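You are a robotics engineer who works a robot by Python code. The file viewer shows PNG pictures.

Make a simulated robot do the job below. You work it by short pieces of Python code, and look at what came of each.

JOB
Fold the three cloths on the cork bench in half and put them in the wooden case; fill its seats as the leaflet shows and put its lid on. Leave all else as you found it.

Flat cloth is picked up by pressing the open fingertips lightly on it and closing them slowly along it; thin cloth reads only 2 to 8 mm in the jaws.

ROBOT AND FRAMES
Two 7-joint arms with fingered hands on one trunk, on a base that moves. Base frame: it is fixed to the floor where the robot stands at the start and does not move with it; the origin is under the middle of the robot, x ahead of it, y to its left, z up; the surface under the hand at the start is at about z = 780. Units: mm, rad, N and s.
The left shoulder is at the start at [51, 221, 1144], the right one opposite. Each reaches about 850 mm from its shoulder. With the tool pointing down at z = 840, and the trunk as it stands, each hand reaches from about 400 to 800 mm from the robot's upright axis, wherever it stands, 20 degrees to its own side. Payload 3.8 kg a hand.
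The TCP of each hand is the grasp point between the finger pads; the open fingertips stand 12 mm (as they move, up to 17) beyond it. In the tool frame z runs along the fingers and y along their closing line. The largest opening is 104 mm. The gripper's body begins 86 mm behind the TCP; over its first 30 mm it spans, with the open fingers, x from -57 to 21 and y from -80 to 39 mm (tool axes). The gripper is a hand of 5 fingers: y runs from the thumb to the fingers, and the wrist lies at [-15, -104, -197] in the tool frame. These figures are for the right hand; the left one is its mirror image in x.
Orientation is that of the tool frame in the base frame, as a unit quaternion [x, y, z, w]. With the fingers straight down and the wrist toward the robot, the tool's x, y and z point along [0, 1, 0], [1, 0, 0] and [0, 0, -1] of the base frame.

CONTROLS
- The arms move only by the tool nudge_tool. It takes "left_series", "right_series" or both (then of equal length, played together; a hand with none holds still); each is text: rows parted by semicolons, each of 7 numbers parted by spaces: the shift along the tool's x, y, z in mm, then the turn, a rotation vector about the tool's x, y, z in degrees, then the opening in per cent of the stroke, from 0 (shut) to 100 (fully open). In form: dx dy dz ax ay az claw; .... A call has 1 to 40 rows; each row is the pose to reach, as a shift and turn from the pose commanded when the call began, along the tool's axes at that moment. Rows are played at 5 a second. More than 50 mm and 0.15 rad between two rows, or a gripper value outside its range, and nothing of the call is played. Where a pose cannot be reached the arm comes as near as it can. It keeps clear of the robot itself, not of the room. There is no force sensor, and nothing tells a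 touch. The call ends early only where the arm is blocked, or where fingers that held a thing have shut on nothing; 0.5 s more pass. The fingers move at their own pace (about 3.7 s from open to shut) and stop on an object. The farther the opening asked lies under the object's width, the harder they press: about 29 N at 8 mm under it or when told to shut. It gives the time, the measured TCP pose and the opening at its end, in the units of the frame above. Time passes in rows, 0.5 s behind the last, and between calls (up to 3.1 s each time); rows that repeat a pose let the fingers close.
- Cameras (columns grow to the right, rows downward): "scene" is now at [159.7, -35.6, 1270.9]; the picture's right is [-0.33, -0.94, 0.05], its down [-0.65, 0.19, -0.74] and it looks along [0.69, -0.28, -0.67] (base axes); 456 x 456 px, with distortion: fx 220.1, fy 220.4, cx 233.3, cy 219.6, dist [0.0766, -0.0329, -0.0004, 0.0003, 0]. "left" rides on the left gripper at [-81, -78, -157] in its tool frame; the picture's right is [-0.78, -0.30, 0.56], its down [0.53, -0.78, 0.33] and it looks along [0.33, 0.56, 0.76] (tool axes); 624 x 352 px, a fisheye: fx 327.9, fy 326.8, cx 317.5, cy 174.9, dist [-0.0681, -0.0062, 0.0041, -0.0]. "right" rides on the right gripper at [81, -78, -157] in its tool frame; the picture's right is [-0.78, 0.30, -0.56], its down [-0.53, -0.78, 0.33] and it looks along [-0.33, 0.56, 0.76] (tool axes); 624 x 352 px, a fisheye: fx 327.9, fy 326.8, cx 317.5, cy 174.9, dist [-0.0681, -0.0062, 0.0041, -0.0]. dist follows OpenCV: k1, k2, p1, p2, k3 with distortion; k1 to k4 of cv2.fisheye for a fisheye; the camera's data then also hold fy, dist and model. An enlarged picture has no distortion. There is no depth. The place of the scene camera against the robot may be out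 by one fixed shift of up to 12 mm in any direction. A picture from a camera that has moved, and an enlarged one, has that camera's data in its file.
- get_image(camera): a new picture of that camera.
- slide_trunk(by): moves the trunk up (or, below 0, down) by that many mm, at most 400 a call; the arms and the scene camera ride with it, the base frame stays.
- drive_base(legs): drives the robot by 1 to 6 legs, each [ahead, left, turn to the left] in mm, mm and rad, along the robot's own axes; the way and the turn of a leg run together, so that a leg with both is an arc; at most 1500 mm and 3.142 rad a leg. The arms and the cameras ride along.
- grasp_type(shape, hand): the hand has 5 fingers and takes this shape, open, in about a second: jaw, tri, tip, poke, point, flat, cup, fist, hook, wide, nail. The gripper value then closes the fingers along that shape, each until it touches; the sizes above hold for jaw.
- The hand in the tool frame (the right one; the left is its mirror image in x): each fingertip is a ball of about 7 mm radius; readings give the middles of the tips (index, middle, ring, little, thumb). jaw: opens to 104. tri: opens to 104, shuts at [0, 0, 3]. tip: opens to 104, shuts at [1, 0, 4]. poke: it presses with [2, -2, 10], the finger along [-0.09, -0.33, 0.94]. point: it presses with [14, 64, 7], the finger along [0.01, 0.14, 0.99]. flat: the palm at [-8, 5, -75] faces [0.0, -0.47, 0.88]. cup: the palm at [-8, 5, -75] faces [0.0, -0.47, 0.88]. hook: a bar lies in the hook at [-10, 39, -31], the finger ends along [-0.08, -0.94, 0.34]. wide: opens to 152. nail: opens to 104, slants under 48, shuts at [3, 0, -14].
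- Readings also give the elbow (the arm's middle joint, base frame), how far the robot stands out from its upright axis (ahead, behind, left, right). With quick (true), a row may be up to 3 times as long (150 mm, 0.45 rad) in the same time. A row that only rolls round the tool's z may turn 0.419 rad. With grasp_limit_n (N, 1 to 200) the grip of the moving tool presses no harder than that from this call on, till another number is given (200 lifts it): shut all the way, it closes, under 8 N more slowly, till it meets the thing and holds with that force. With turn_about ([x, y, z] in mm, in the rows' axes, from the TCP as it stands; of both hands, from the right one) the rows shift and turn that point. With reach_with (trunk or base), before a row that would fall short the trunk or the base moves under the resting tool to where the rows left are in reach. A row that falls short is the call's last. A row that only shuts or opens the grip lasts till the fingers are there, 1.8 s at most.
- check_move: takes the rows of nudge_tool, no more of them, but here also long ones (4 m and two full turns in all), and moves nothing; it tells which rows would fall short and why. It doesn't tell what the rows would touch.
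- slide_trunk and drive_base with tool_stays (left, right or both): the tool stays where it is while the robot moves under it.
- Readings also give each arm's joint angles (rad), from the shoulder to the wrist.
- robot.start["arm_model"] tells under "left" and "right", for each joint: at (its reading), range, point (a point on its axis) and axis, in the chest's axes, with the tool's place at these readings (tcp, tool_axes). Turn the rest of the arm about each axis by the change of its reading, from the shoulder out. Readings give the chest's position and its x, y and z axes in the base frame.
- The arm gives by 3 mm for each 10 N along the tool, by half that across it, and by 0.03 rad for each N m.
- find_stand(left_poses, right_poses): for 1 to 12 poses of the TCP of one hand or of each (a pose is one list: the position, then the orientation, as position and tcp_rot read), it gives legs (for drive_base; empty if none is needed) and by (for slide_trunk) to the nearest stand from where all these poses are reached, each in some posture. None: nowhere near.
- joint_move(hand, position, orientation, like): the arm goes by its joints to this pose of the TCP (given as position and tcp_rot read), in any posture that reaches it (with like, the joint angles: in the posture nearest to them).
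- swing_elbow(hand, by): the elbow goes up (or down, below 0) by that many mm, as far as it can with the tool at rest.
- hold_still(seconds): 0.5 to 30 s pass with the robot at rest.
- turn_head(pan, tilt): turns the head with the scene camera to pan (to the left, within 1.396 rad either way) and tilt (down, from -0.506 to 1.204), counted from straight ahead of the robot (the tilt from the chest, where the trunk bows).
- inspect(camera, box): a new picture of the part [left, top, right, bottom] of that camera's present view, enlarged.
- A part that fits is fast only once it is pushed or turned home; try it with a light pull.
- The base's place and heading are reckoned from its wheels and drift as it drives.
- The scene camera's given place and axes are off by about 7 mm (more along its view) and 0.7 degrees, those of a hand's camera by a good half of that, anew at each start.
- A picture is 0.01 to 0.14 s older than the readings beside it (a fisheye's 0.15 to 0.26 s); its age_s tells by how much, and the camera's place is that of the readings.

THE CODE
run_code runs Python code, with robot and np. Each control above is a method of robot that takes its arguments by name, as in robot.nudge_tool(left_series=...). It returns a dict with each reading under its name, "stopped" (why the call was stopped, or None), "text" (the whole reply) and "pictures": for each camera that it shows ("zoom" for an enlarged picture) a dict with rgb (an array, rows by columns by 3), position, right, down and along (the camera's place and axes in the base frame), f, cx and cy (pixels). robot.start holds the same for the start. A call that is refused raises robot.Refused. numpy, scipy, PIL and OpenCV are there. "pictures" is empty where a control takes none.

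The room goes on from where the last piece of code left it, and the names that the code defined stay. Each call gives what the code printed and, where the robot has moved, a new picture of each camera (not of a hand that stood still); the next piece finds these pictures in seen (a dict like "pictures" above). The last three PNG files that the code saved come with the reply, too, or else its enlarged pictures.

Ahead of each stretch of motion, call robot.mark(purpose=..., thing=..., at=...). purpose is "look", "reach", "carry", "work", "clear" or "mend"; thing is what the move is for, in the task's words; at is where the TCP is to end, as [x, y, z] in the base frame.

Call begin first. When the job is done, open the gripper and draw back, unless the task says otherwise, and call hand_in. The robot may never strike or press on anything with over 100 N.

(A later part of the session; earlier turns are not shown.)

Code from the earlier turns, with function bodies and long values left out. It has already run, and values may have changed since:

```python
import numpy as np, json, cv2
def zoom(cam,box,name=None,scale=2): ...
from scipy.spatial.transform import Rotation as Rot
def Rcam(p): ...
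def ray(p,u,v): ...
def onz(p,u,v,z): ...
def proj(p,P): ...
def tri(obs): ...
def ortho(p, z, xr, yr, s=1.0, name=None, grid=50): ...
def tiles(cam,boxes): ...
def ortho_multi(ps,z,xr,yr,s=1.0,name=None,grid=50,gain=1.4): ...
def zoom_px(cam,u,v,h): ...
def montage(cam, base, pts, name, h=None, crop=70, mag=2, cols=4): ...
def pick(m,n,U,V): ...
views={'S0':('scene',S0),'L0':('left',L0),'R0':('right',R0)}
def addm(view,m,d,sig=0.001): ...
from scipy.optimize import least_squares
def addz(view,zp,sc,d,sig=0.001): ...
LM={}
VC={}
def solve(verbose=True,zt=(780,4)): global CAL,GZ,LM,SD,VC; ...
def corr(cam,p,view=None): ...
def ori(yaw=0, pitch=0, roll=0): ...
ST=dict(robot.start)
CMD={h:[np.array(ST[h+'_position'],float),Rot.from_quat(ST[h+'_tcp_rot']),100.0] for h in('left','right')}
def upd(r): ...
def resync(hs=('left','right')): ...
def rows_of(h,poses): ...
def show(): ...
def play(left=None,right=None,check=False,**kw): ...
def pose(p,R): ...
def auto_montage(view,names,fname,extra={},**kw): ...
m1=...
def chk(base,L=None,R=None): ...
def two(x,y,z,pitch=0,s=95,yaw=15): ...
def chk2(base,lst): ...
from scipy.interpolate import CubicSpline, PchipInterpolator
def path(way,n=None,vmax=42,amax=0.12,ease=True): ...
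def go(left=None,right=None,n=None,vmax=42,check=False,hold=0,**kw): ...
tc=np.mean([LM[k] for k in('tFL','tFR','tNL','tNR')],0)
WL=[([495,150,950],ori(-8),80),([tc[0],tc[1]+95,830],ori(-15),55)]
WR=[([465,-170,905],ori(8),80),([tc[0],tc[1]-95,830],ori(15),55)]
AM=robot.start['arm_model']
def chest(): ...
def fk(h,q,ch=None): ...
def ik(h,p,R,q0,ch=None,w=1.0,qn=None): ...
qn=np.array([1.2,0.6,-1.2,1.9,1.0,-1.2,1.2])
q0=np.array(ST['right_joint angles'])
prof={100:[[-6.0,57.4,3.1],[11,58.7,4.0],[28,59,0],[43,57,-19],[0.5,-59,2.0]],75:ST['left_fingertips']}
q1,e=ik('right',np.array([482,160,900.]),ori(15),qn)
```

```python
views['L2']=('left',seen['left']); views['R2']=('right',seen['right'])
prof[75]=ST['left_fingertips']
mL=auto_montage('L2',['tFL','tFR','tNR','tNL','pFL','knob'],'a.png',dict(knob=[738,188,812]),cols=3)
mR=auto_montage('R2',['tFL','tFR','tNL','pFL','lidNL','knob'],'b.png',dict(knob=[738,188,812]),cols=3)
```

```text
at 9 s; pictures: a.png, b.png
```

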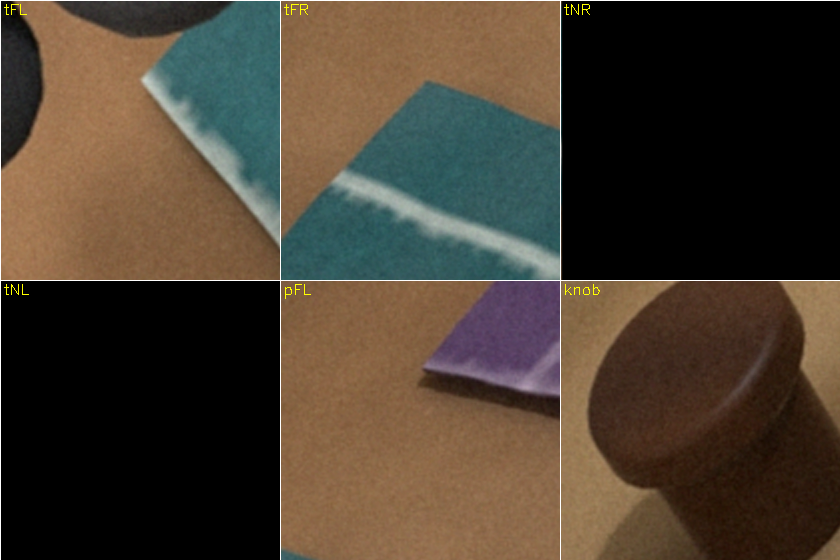

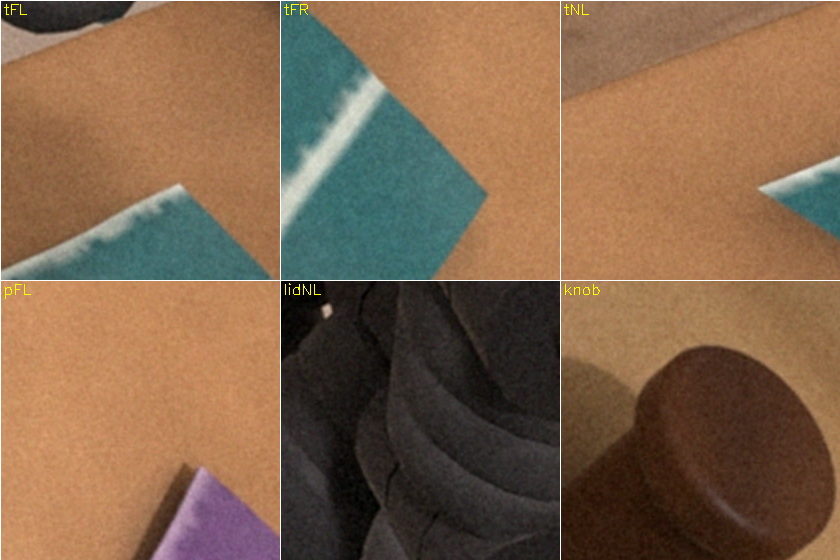

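```python
addm('L2',mL,dict(tFL=(141,78),tFR=(428,81),pFL=(422,369),knob=(690,362)))
addm('R2',mR,dict(tFL=(181,184),tFR=(488,195),tNL=(758,188),pFL=(202,466),knob=(745,437)))
addm('S1',m1,dict(knob=(686,983)))
solve()
tc=np.mean([LM[k] for k in('tFL','tFR','tNL','tNR')],0); print(tc)
def local(view,names):
    # where the landmarks lie in this hand's own told frame
    p=views[view][1]; t=p['position']; Q=Rot.from_rotvec(VC[view][3:]/1000)
    return np.array([Q.inv().apply(LM[n]-t-VC[view][:3])+t for n in names])
for v in('L2','R2'): print(v,local(v,['tFL','tFR','tNL','tNR']).mean(0))
```

```text
cost 58.2 n 105 rms mm 0.37
worst [('S0', 'cNR', np.float64(1.1)), ('L0', 'labTR', np.float64(1.1)), ('S1', 'cNL', np.float64(1.0)), ('R2', 'knob', np.float64(0.8)), ('R0', 'cFR', np.float64(0.8)), ('R0', 'iFR', np.float64(0.7))]
{'scene': array([  1.5, -11.9,   1.7,   3.4, -11.6,  -1.2]), 'left': array([ 2.7,  3.1,  0.9, -6.5, -0.4,  5.2]), 'right': array([-2.3,  0.4, -3.7,  0.7,  1.2, 14.6])}
{'L0': array([0.3, 0.3, 0. , 1.2, 0.5, 0.6]), 'L2': array([-0.9, -0.1, -0.6,  0.4,  1.1, -0.7]), 'R0': array([-1. , -0.2,  0.5, -0.6, -1.8, -1.3]), 'R2': array([ 0.2,  0.8, -0.2,  2.2,  0.9, -1.5]), 'S0': array([ 0.4,  0.2, -0.1,  0.4, -0.2,  0.4]), 'S1': array([-0.1, -0.4,  0.2, -0.5, -0. , -0.2])}
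{'cloth': np.float64(782.0), 'rim': np.float64(839.9), 'ins': np.float64(804.2), 'lid': np.float64(789.1), 'tab': np.float64(779.9), 'sp': np.float64(824.1)} {}
{'cFL': [813.5, -101.6, 839.9], 'cFR': [816.5, -601.6, 840.0], 'cNL': [636.6, -102.0, 839.8], 'cNLb': [636.9, -102.1, 779.9], 'cNR': [639.3, -601.4, 839.8], 'cNRb': [639.9, -604.3, 779.9], 'gFL': [606.3, -187.6, 781.6], 'gFR': [606.7, -438.2, 781.4], 'gNL': [355.9, -185.3, 781.8], 'gNR': [354.4, -435.7, 782.1], 'hG': [766.0, -519.3, 804.2], 'hK': [766.3, -563.5, 804.2], 'hN': [696.3, -557.5, 804.2], 'hP': [695.4, -443.5, 804.2], 'hR': [766.2, -431.5, 804.2], 'hW': [696.2, -504.8, 804.2], 'hY': [766.5, -475.4, 804.1], 'iFL': [806.5, -401.5, 804.2], 'iFLb': [805.8, -400.8, 787.1], 'iFR': [806.0, -593.4, 804.3], 'knob': [734.4, 183.9, 815.3], 'labBR': [635.6, -431.8, 799.9], 'labTR': [636.0, -431.4, 824.5], 'leafBL': [618.7, -605.0, 782.9], 'lidFL': [819.5, 433.4, 789.1], 'lidFR': [824.5, -65.7, 789.1], 'lidNL': [641.3, 431.0, 789.1], 'lidNR': [646.0, -67.3, 789.1], 'pFL': [606.6, 92.7, 781.7], 'pFR': [606.5, -157.8, 782.5], 'pNL': [355.4, 95.1, 782.0], 'pNR': [354.3, -155.1, 782.7], 'sK': [586.1, -499.3, 824.1], 'sY': [533.3, -479.0, 824.2], 'tFL': [605.8, 373.2, 781.9], 'tFR': [604.9, 122.8, 782.5], 'tNL': [354.5, 374.4, 782.1], 'tNR': [354.7, 126.4, 782.1]}
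[480.  249.2 782.1]
L2 [481.2 249.3 782.9]
R2 [479.9 247.9 782.4]
at 9 s; pictures: none, as the robot has not moved
```

```python
robot.mark(purpose='reach',thing='teal cloth',at=[481,344,791])
o=path(dict(left=[([481.2,344.3,812],ori(-15),50)],right=[([480,153,812],ori(15),50)]),n=8)
for h in o:
    p,R,g=o[h][-1]
    o[h]=[(a,b,50) for a,b,c in o[h][:-1]]+[(np.array([p[0],p[1],z]),R,50) for z in(810,803,798,794,791.5)]
play(**o)
print(ST['left_fingertips'],ST['right_fingertips'])
```

```text
left [481.0, 344.3, 792.8] err [-0.2  0.   1.3] rot err [-0.1 -0.1  0.2] gap 52.1 elbow [105.1, 508.0, 1116.0]
right [479.7, 152.8, 791.5] err [-0.3 -0.2  0. ] rot err [0.  0.  0.1] gap 51.9 elbow [313.8, -210.1, 1015.0]
t 11.9 base [-4.3, 0.2, -0.0] chest [11.2, 0.1, 1150.4] stopped None
[[-6.1, 32.5, 3.6], [10.8, 32.7, 3.5], [27.2, 33.2, -0.1], [42.9, 35.0, -11.9], [0.0, -34.5, 2.7]] [[5.7, 33.4, 3.6], [-11.0, 32.9, 4.0], [-27.3, 33.3, -0.1], [-42.2, 36.3, -11.6], [0.1, -34.0, 3.8]]
at 12 s; pictures: scene, right, left
```

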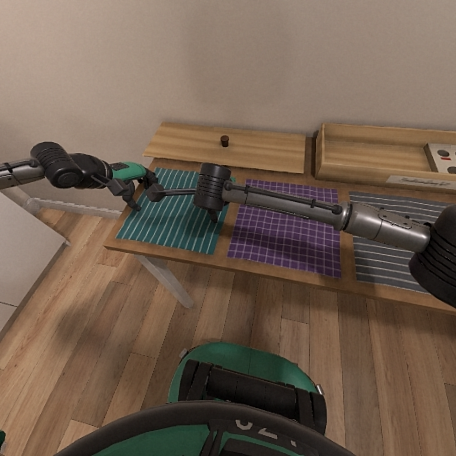

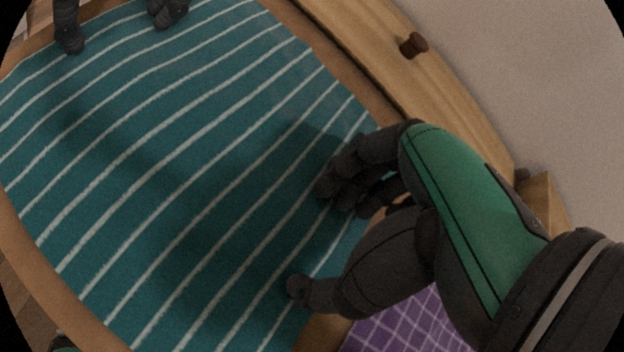

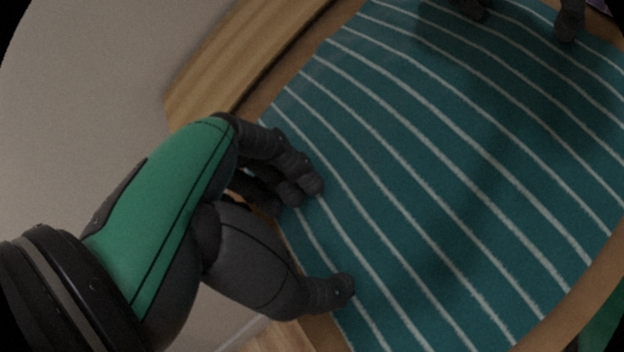

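```python
robot.mark(purpose='reach',thing='teal cloth',at=[480,153,789])
play(right=[([480,153,789.3],ori(15),50)])
print(ST['left_fingertips'],ST['right_fingertips'])
z=zoom('right',[250,150,400,320],'a.png',1.2)
z=zoom('left',[240,150,400,320],'b.png',1.2)
```

```text
left [480.8, 344.4, 792.9] err [-0.4  0.1  1.4] rot err [-0.1 -0.1  0.2] gap 52.3 elbow [105.1, 508.0, 1116.0]
right [480.1, 153.0, 791.1] err [0.1 0.  1.8] rot err [ 0.  -0.2  0.1] gap 52.3 elbow [313.8, -210.1, 1015.0]
t 12.3 base [-4.3, 0.2, -0.0] chest [11.1, -0.0, 1150.5] stopped None
[[-6.1, 32.5, 3.6], [10.8, 32.7, 3.5], [27.2, 33.2, -0.1], [42.9, 35.0, -11.9], [0.0, -34.5, 2.7]] [[5.7, 33.4, 3.6], [-11.0, 32.9, 4.0], [-27.3, 33.3, -0.1], [-42.2, 36.3, -11.6], [0.1, -34.0, 3.8]]
at 12 s; pictures: scene, a.png, b.png
```

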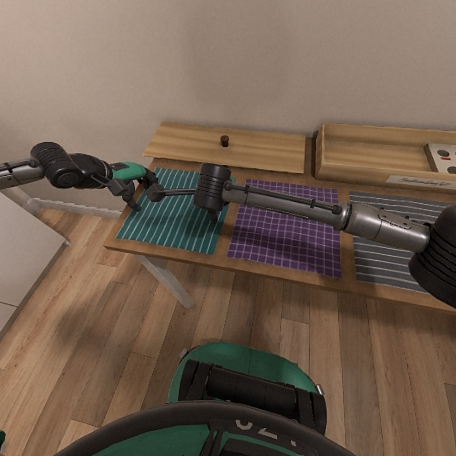

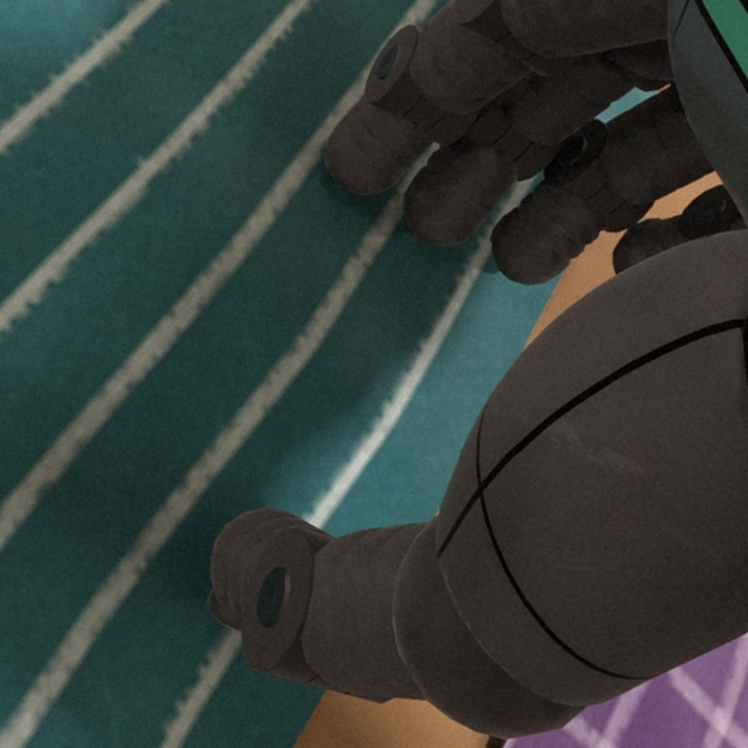

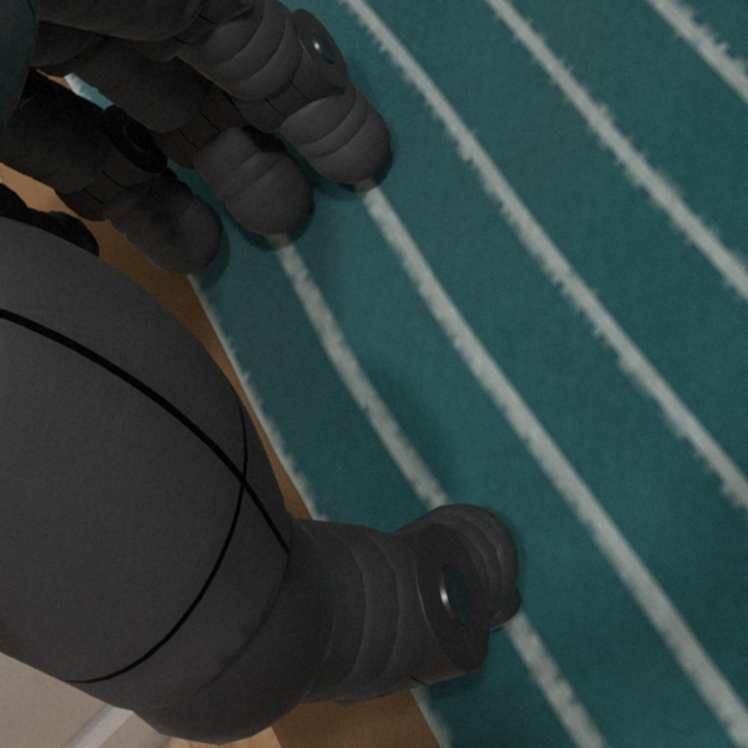

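```python
def grip(hs,gs,**kw):
    return play(**{h:[(CMD[h][0],CMD[h][1],g) for g in gs] for h in hs},**kw)
robot.mark(purpose='work',thing='teal cloth',at=[481,344,791])
grip(('left','right'),list(np.linspace(46,0,12))+[0,0])
print(ST['left_fingertips'],ST['right_fingertips'])
z=zoom('right',[230,120,420,320],'a.png',1.2)
z=zoom('left',[220,120,410,320],'b.png',1.2)
```

```text
STOPPED clock: 14.5
left_position: [479.7, 344.7, 792.9]
left_tcp_rot: [0.792, 0.61, -0.001, -0.001]
left_finger_gap: 38.7
left_shape: jaw
left_fingertips: [[-6.6, 28.2, 3.7], [11.7, 27.1, 4.1], [27.3, 26.8, 0.4], [43.0, 27.3, -12.2], [-0.1, -26.9, 3.4]]
left_joint angles: [1.176, 1.464, -1.463, 1.936, 1.082, -0.583, 0.435]
left_elbow: [105.3, 507.9, 1116.9]
right_position: [480.2, 153.7, 791.7]
right_tcp_rot: [0.608, 0.794, 0.0, 0.0]
right_finger_gap: 42.5
right_shape: jaw
right_fingertips: [[5.5, 27.8, 3.9], [-11.4, 27.4, 4.2], [-27.2, 27.1, -0.1], [-42.4, 29.2, -12.5], [0.0, -31.1, 2.2]]
right_joint angles: [1.255, 0.059, -1.548, 1.496, 0.499, -1.304, 1.272]
right_elbow: [314.0, -209.1, 1014.9]
left joints allow a turn about the tool's z of: [0.0, -2.618]
right joints allow a turn about the tool's z of: [1.047, -2.094]
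trunk travel left (down, up): [-223.0, 233.0]
robot x, y, heading: [-4.3, 0.2, -0.0]
stands out: [550.0, 320.0, 570.0, 300.0]
chest position: [11.3, 0.2, 1150.3]
chest axes: [[0.9897, 0.0, -0.143], [0.0, 1.0, 0.0], [0.143, 0.0, 0.9897]]
head pan, tilt: [0.201, 0.85]
stopped in row 3 (left hand): the held thing left the tool; the commanded pose is now the measured one
left [479.7, 344.7, 792.9] err [0. 0. 0.] rot err [0. 0. 0.] gap 38.7 elbow [105.3, 507.9, 1116.9]
right [480.2, 153.7, 791.7] err [0. 0. 0.] rot err [0. 0. 0.] gap 42.5 elbow [314.0, -209.1, 1014.9]
t 14.5 base [-4.3, 0.2, -0.0] chest [11.3, 0.2, 1150.3] stopped stopped in row 3 (left hand): the held thing left the tool; the commanded pose is now the measured one
[[-6.6, 28.2, 3.7], [11.7, 27.1, 4.1], [27.3, 26.8, 0.4], [43.0, 27.3, -12.2], [-0.1, -26.9, 3.4]] [[5.5, 27.8, 3.9], [-11.4, 27.4, 4.2], [-27.2, 27.1, -0.1], [-42.4, 29.2, -12.5], [0.0, -31.1, 2.2]]
at 14 s; pictures: scene, right, left, a.png, b.png
```

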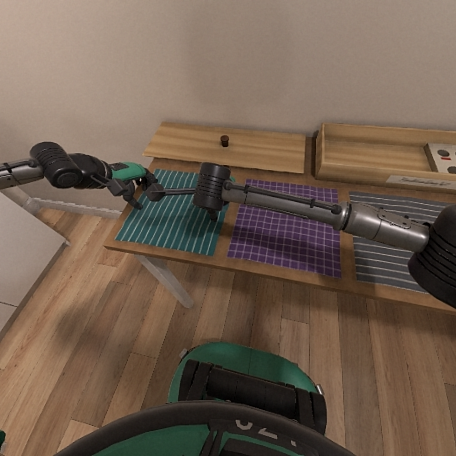

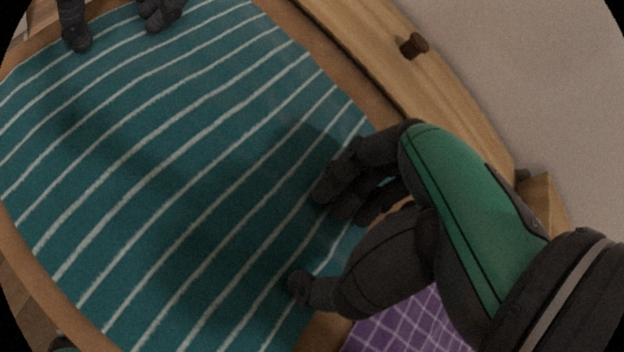

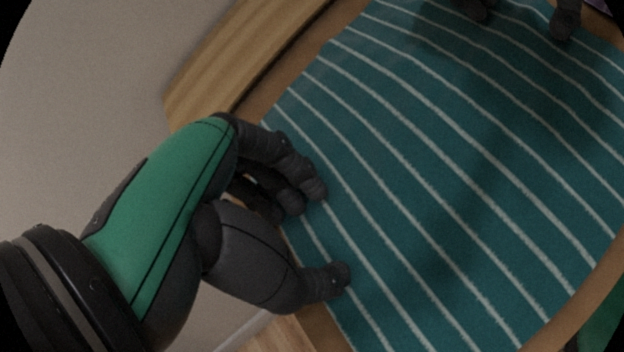

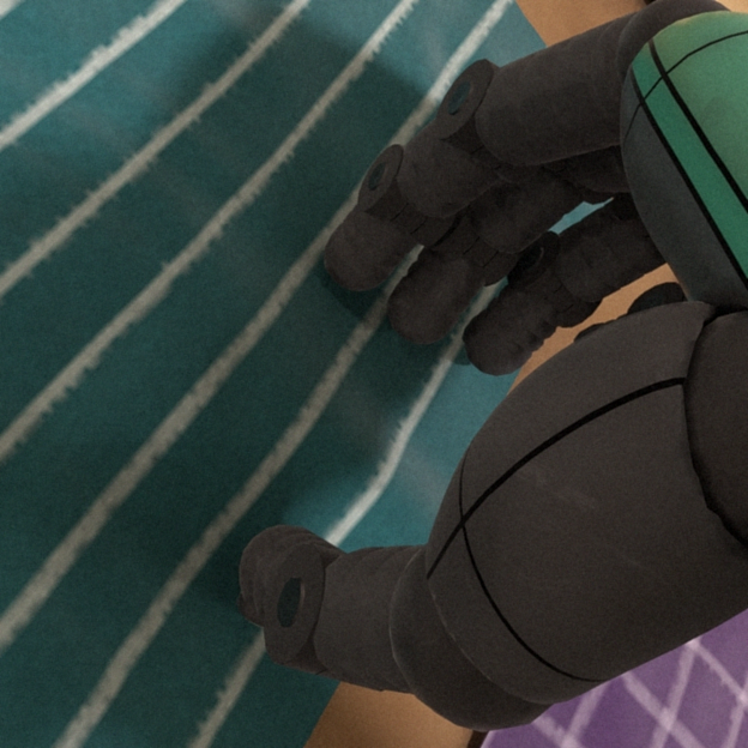

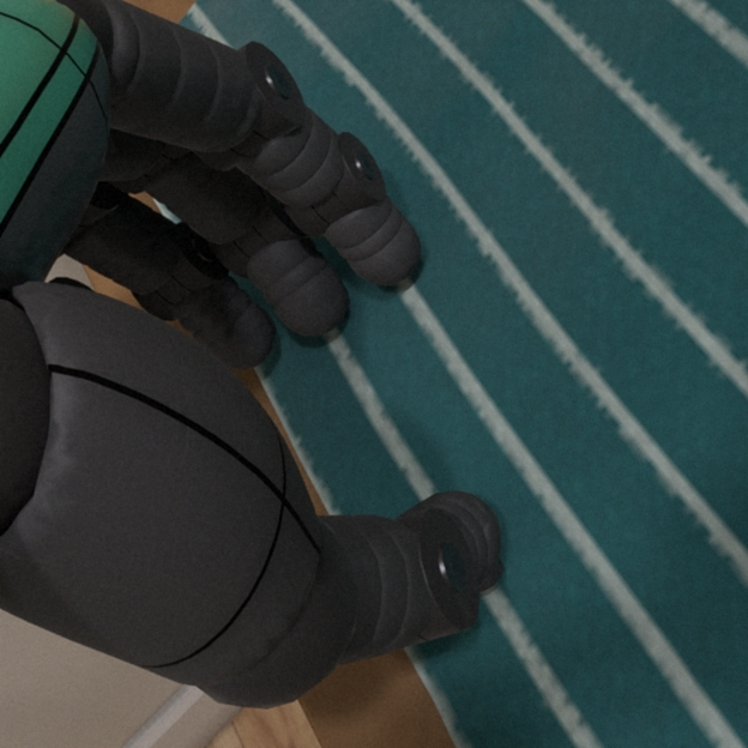

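```python
robot.mark(purpose='work',thing='teal cloth',at=[480,344,792])
pl,pr=CMD['left'][0].copy(),CMD['right'][0].copy()
gs=list(np.linspace(32,0,8))+[0,0]
play(left=[(pl+[0,0,-0.9],ori(-15),g) for g in gs],right=[(pr+[0,0,-1.0],ori(15),g) for g in gs])
print(ST['left_fingertips'],ST['right_fingertips'])
z=zoom('right',[230,120,420,320],'a.png',1.2)
z=zoom('left',[220,120,410,320],'b.png',1.2)
```

```text
left [481.0, 344.5, 792.8] err [ 1.3 -0.2  0.8] rot err [-0.1 -0.1  0.2] gap 0.0 elbow [105.1, 508.0, 1116.0]
right [480.2, 154.3, 791.5] err [0.  0.6 0.8] rot err [ 0.1 -0.1  0.2] gap 2.3 elbow [314.0, -209.1, 1014.9]
t 18.9 base [-4.3, 0.2, -0.0] chest [11.4, 0.2, 1150.4] stopped None
[[-6.9, 3.7, 5.0], [10.1, 1.9, 3.7], [27.6, -0.2, -0.3], [43.2, 2.2, -11.9], [-0.1, 1.7, 3.5]] [[4.3, 4.9, 1.8], [-12.8, 9.0, 3.3], [-27.5, 3.5, 0.3], [-43.0, 5.1, -11.9], [-5.3, -1.8, 0.2]]
at 20 s; pictures: scene, right, left, a.png, b.png
```

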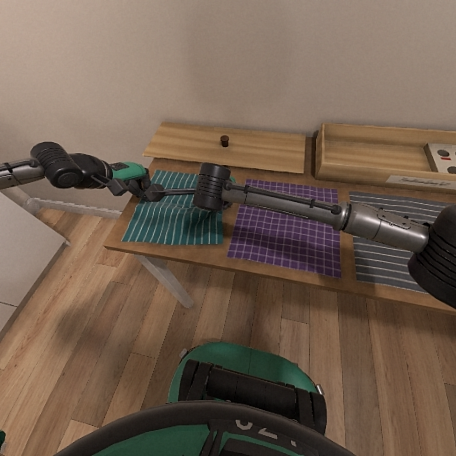

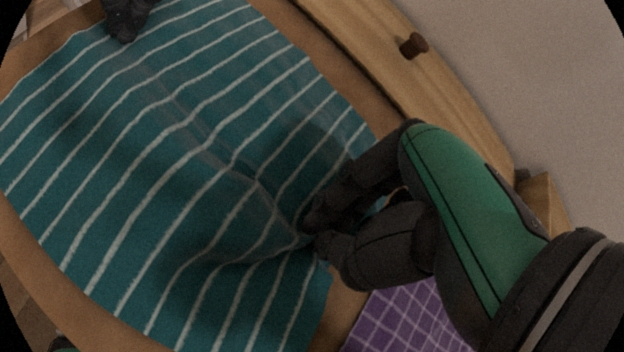

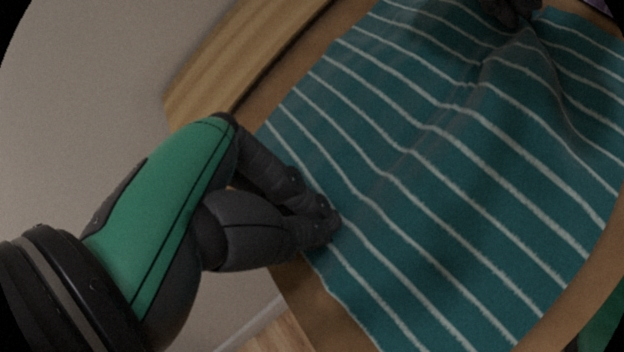

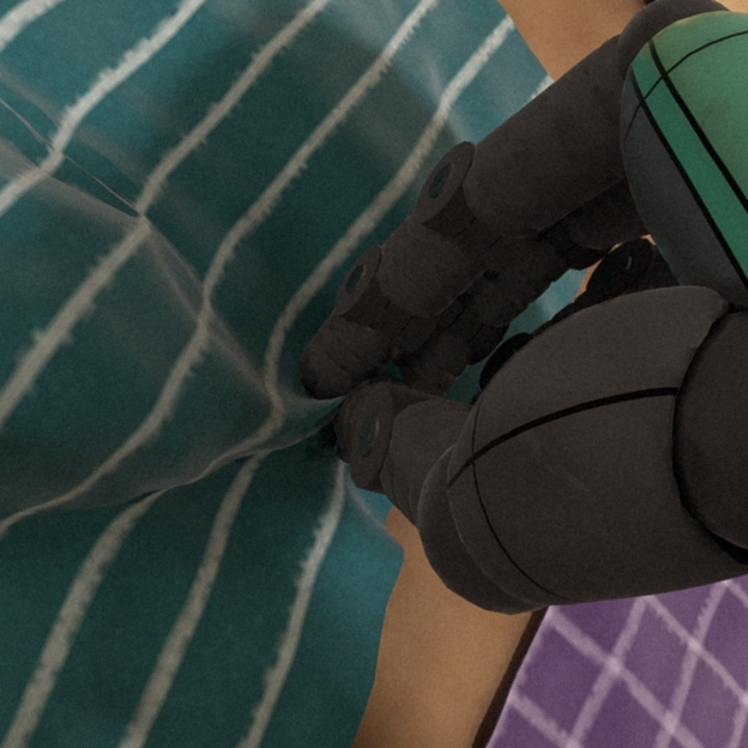

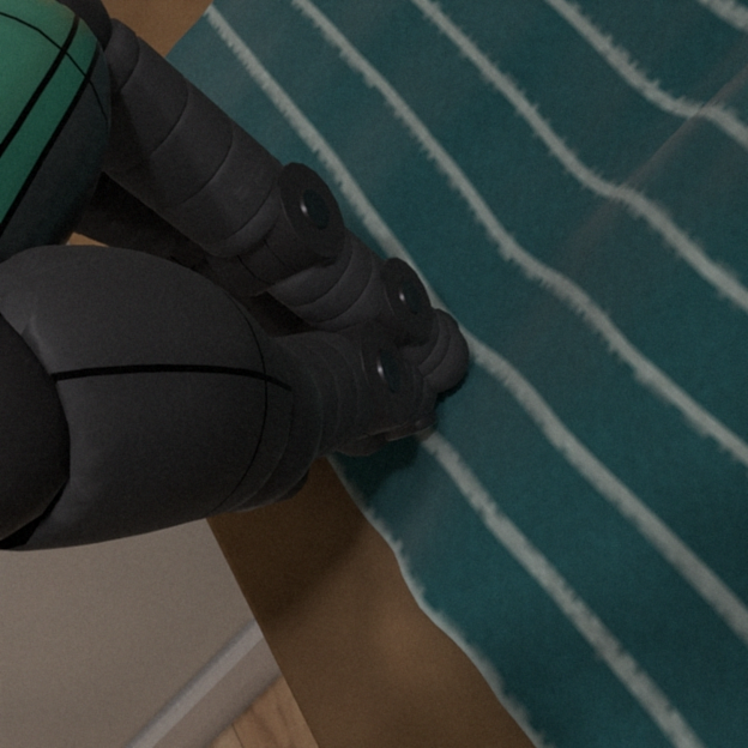

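```python
def cover(cam,pts,h=None):
    """enlarged tiles of the present view round given 3D points, corrected"""
    base=robot.get_image(camera=cam)['pictures'][cam]; pc=corr(cam,base); out=[pc]
    for P in pts:
        u,v=proj(pc,P)[0]
        out.append(corr(cam,zoom_px(cam,u,v,h or (70 if cam=='scene' else 170))))
    return out
cs=cover('scene',[[480,250,782]],75)
ortho_multi(cs,782,(320,640),(90,410),2.8,'a.png')
cl=cover('left',[[560,330,782],[400,330,782],[400,180,782],[560,180,782]])
ortho_multi(cl,782,(320,640),(90,410),2.8,'b.png')
cr=cover('right',[[560,330,782],[400,330,782],[400,180,782],[560,180,782]])
_=ortho_multi(cr,782,(320,640),(90,410),2.8,'c.png')
```

```text
at 25 s; pictures: a.png, b.png, c.png
```

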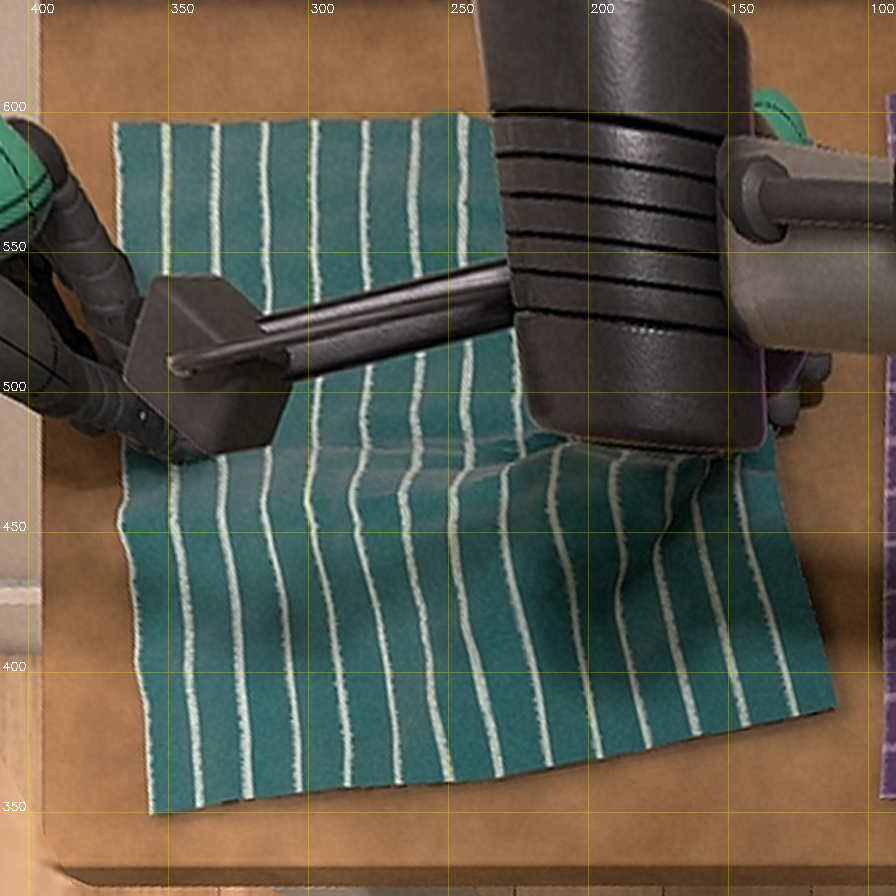

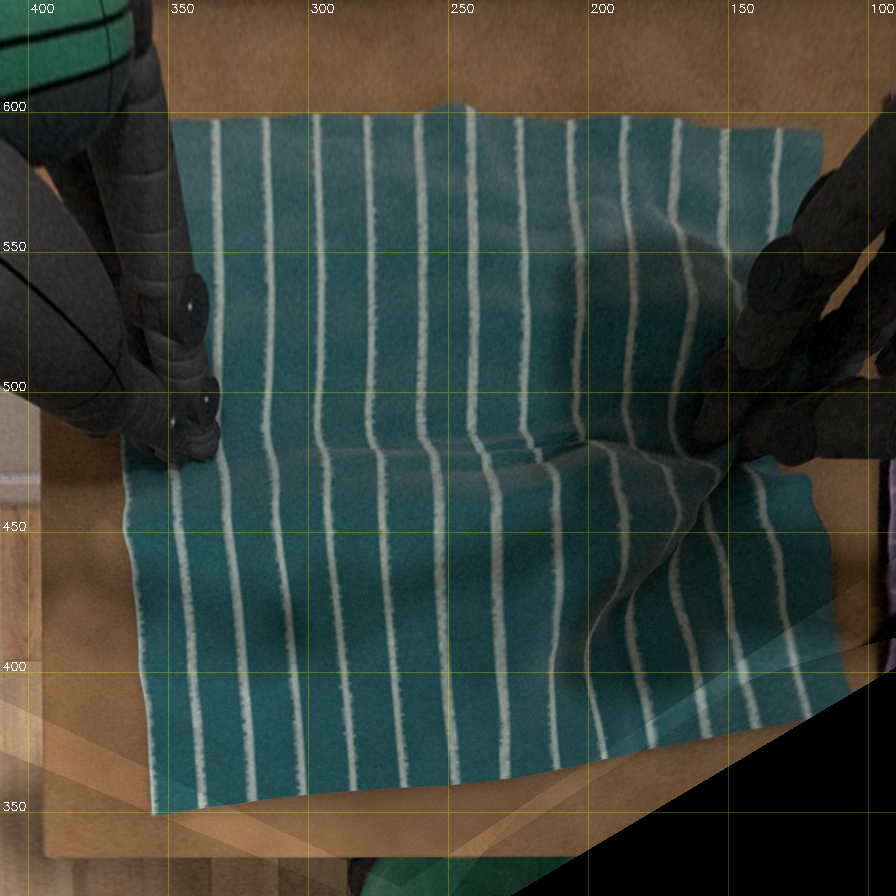

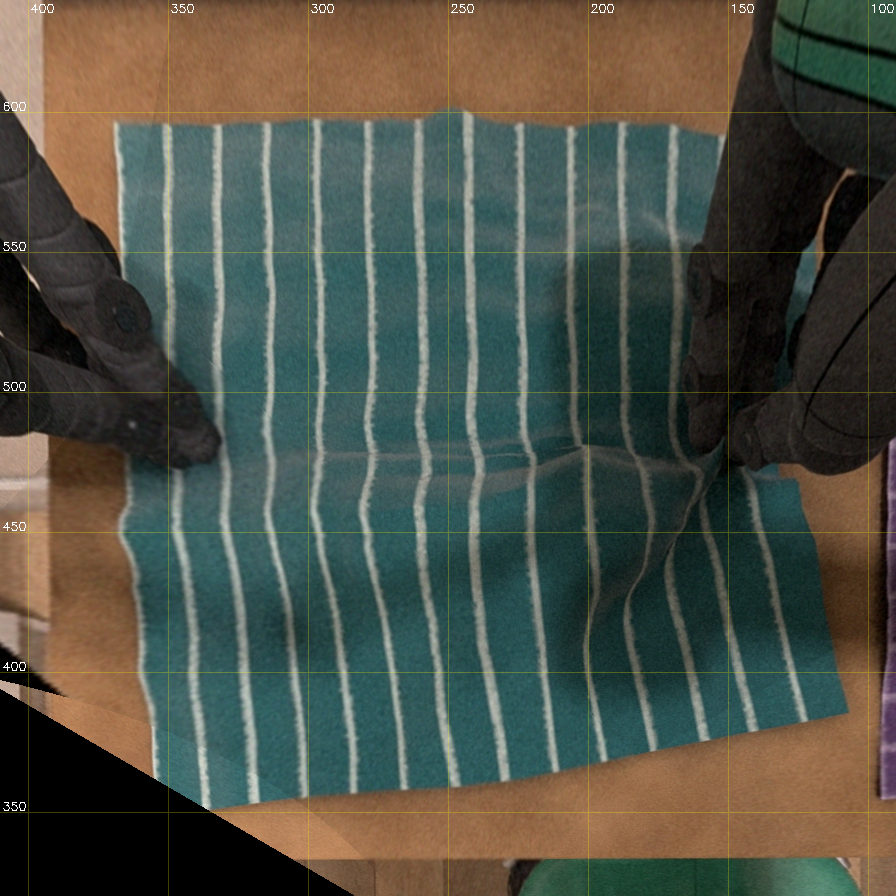

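```python
robot.mark(purpose='mend',thing='teal cloth',at=[470,339,790])
p0=CMD['left'][0].copy(); p1=np.array([470.5,339,790.0])
zs=[797,803,807,809,810,810,809,807,804,801,798,795,792,790]
rows=[]
for i,z in enumerate(zs):
    t=min(1,max(0,(i-1)/8)); p=p0*(1-t)+p1*t; p[2]=z
    rows.append((p,ori(-15,-0.5*t),0 if i<1 else 56))
play(left=rows); print(ST['left_fingertips'])
```

```text
left [472.3, 338.9, 792.6] err [ 1.8 -0.1  2.6] rot err [-0.2 -0.8  0.2] gap 58.2 elbow [100.1, 508.9, 1117.9]
right [480.4, 153.3, 791.4] err [ 0.2 -0.4  0.7] rot err [ 0.  -0.2  0.1] gap 2.1 elbow [314.0, -209.1, 1014.9]
t 28.5 base [-4.3, 0.2, -0.0] chest [10.7, -0.1, 1150.5] stopped None
[[-6.4, 36.0, 4.4], [11.8, 35.2, 4.1], [28.1, 36.9, -0.2], [43.1, 38.4, -12.6], [0.7, -36.8, 2.6]]
at 28 s; pictures: scene, left
```

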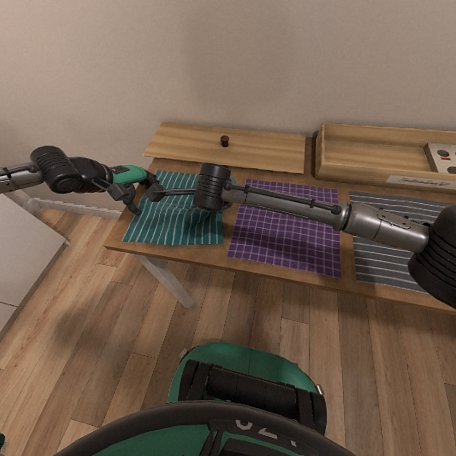

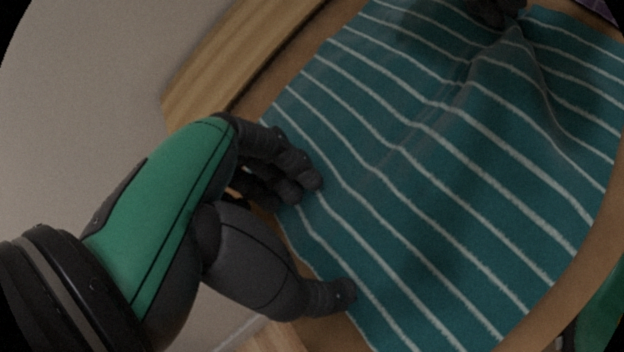

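```python
robot.mark(purpose='work',thing='teal cloth',at=[470,339,790])
p=CMD['left'][0].copy()
play(left=[(p,ori(-15,0.4),56)]+[(p,ori(-15,0.4),0)]*3)
print(ST['left_fingertips'],ST['right_fingertips'])
z=zoom('left',[220,120,410,320],'b.png',1.2)
cr=cover('right',[[560,330,782],[400,330,782],[400,180,782],[560,180,782]])
_=ortho_multi(cr,782,(320,640),(90,410),2.8,'c.png')
```

```text
left [471.7, 337.5, 792.2] err [ 1.2 -1.5  2.2] rot err [-0.1 -0.2  0. ] gap 0.0 elbow [100.1, 508.9, 1117.9]
right [480.0, 153.6, 791.2] err [-0.2 -0.1  0.5] rot err [ 0.  -0.2  0.1] gap 2.1 elbow [314.0, -209.1, 1014.9]
t 32.5 base [-4.2, 0.2, -0.0] chest [11.0, -0.2, 1150.4] stopped None
[[-5.2, 14.2, 1.5], [12.0, -0.4, 3.5], [27.9, 4.7, 0.2], [43.3, 5.9, -11.9], [-1.4, 1.5, 0.5]] [[5.3, 4.2, 3.0], [-10.6, 9.6, 3.3], [-27.5, 3.5, 0.3], [-43.0, 5.1, -11.9], [-5.5, -1.3, -0.4]]
at 33 s; pictures: scene, left, b.png, c.png
```

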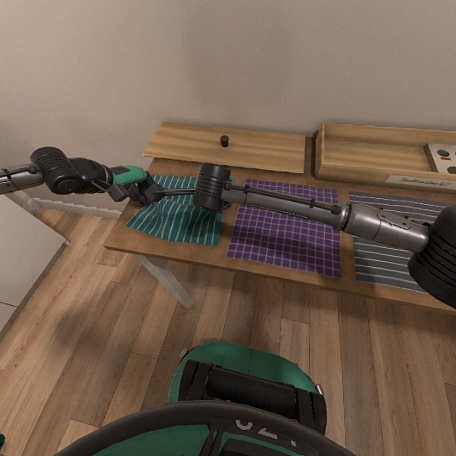

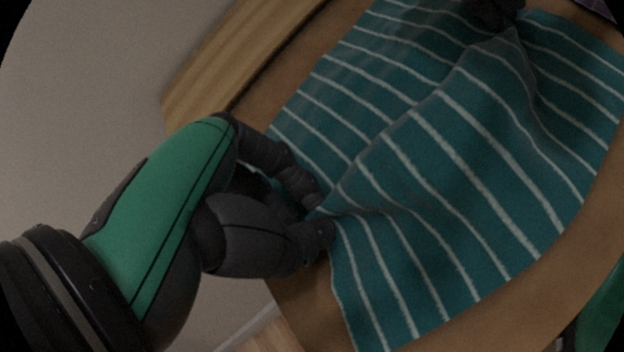

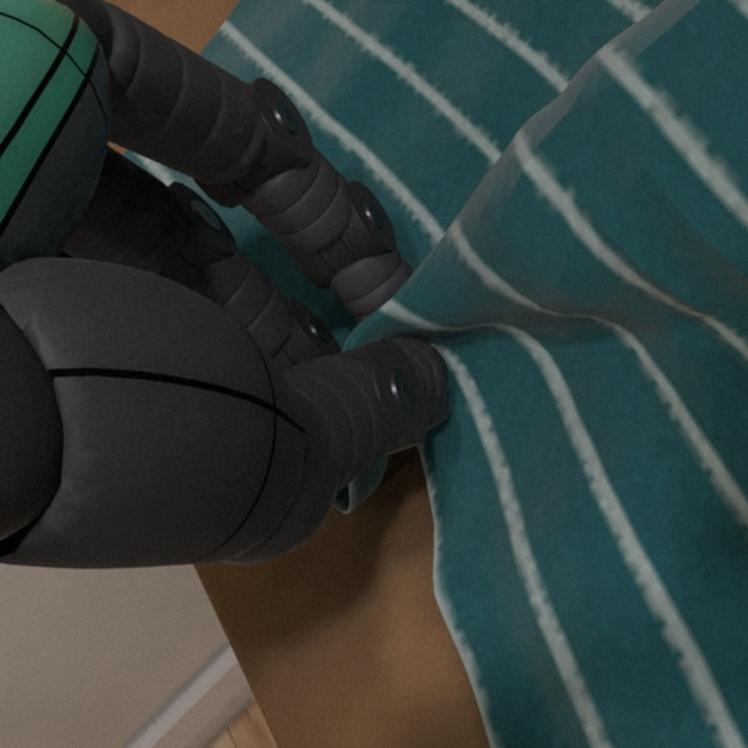

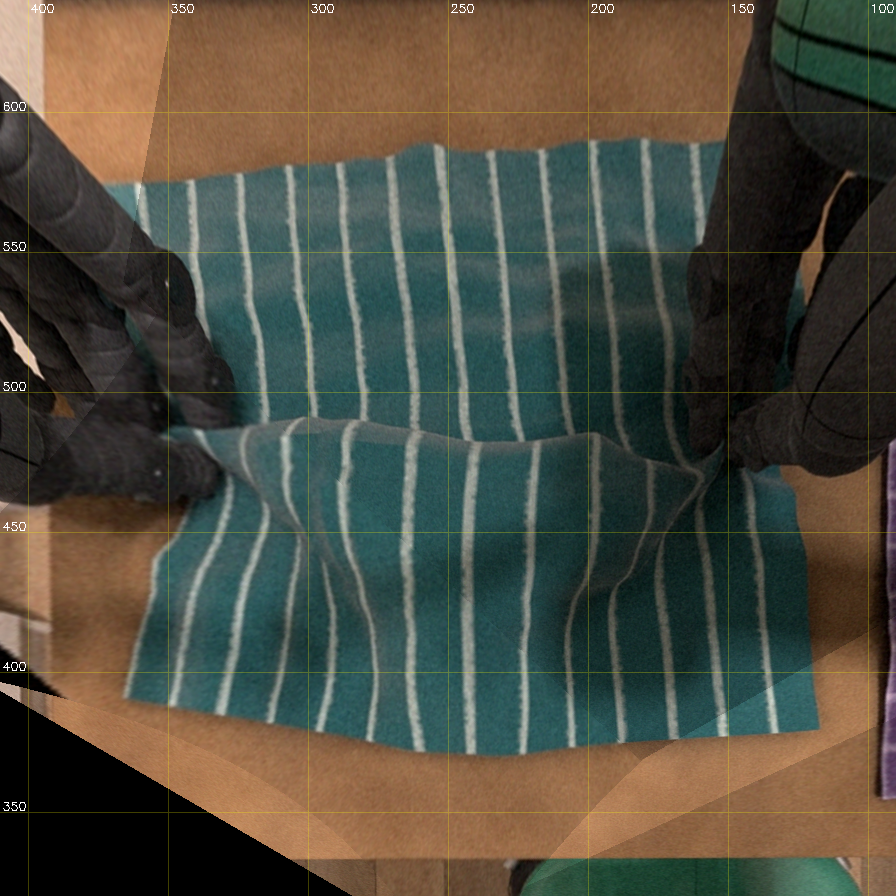

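```python
robot.mark(purpose='work',thing='teal cloth',at=[520,343,960])
go(left=[([474,339.5,815],ori(-15),0),([492,341,890],ori(-15),0),([520,342,960],ori(-15),0)],
   right=[([481,153,815],ori(15),0),([496,152,890],ori(15),0),([520,151,960],ori(15),0)],vmax=20)
print(ST['left_fingertips'],ST['right_fingertips'])
z=zoom('scene',[90,110,270,290],'a.png',2)
```

```text
left [520.7, 341.7, 959.5] err [ 0.7 -0.3 -0.5] rot err [-0.2  0.   0. ] gap 0.0 elbow [118.9, 506.0, 1134.0]
right [520.4, 150.7, 959.3] err [ 0.4 -0.3 -0.7] rot err [0.1 0.1 0.1] gap 2.0 elbow [337.9, -201.0, 1086.9]
t 35.5 base [-4.3, 0.2, -0.0] chest [11.6, 0.1, 1151.3] stopped None
[[-5.1, 20.3, 3.0], [10.2, -9.0, -1.2], [27.9, 4.7, 0.2], [43.3, 5.9, -11.9], [-5.4, 7.6, -0.7]] [[4.9, 5.1, 3.0], [-10.6, 9.6, 3.3], [-27.5, 3.5, 0.3], [-43.0, 5.1, -11.9], [-5.5, -1.3, -0.4]]
at 36 s; pictures: scene, right, left, a.png
```

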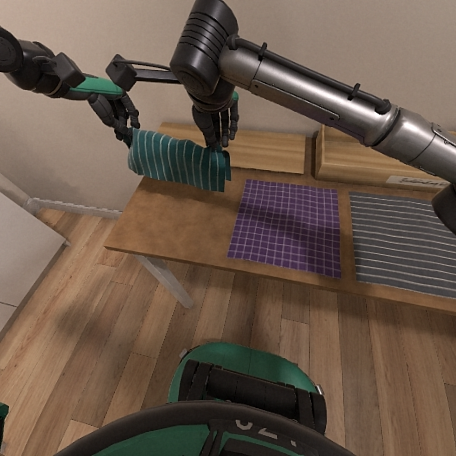

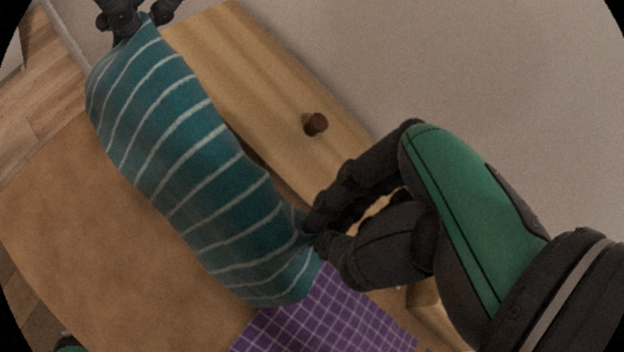

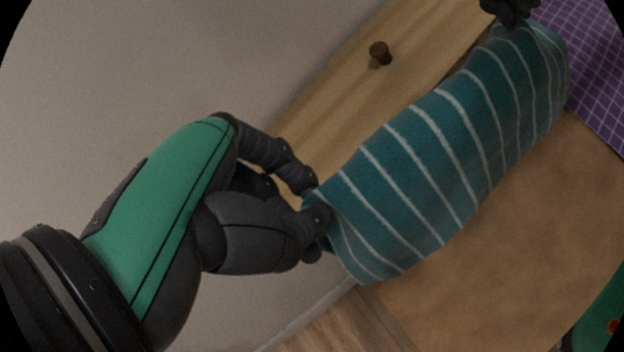

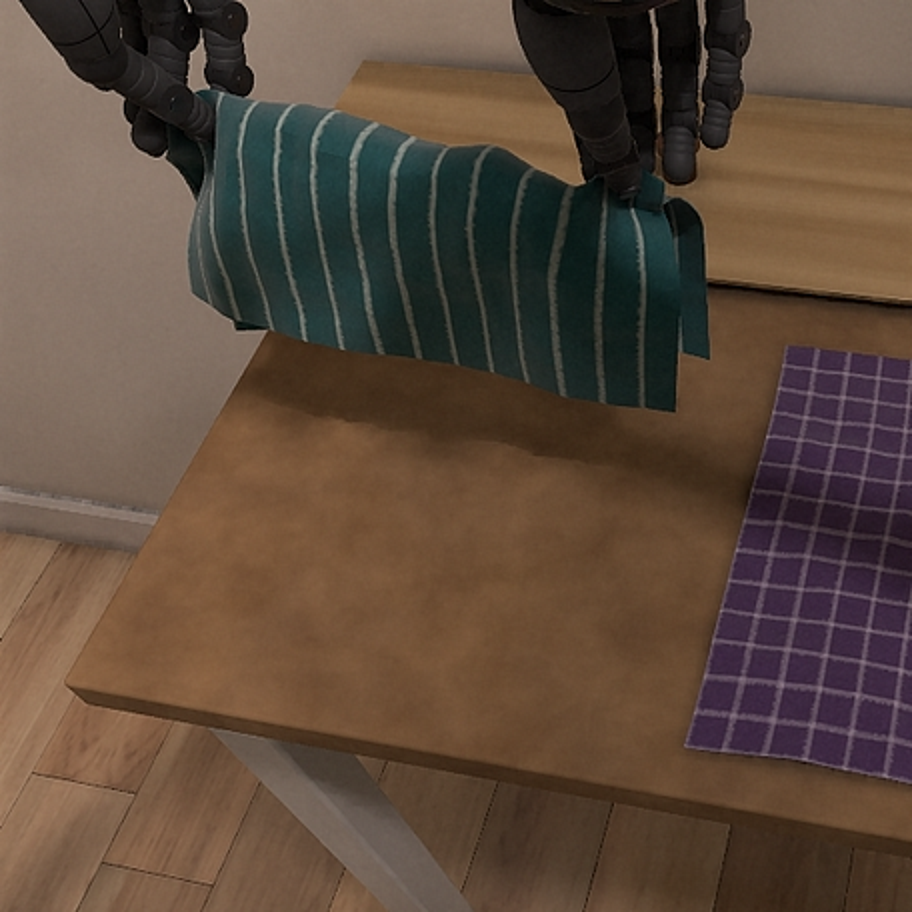

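```python
zS=corr('scene',z)
for n,(U,V) in dict(NR=(676,410),FR=(709,358),NL=(191,290),FL=(237,328),Nm=(440,368)).items():
    print(n,[onz(zS,U/2,V/2,zz).round() for zz in(845,860,875)])
zR=corr('right',zoom('right',[60,0,380,320],'a.png',1.5))
zL=corr('left',zoom('left',[280,0,600,320],'b.png',1.5))
```

```text
NR [array([496., 127., 845.]), array([484., 123., 860.]), array([471., 119., 875.])]
FR [array([531., 119., 845.]), array([518., 115., 860.]), array([504., 112., 875.])]
NL [array([532., 398., 845.]), array([519., 384., 860.]), array([505., 370., 875.])]
FL [array([511., 361., 845.]), array([498., 349., 860.]), array([485., 336., 875.])]
Nm [array([502., 248., 845.]), array([490., 240., 860.]), array([477., 232., 875.])]
at 36 s; pictures: a.png, b.png
```

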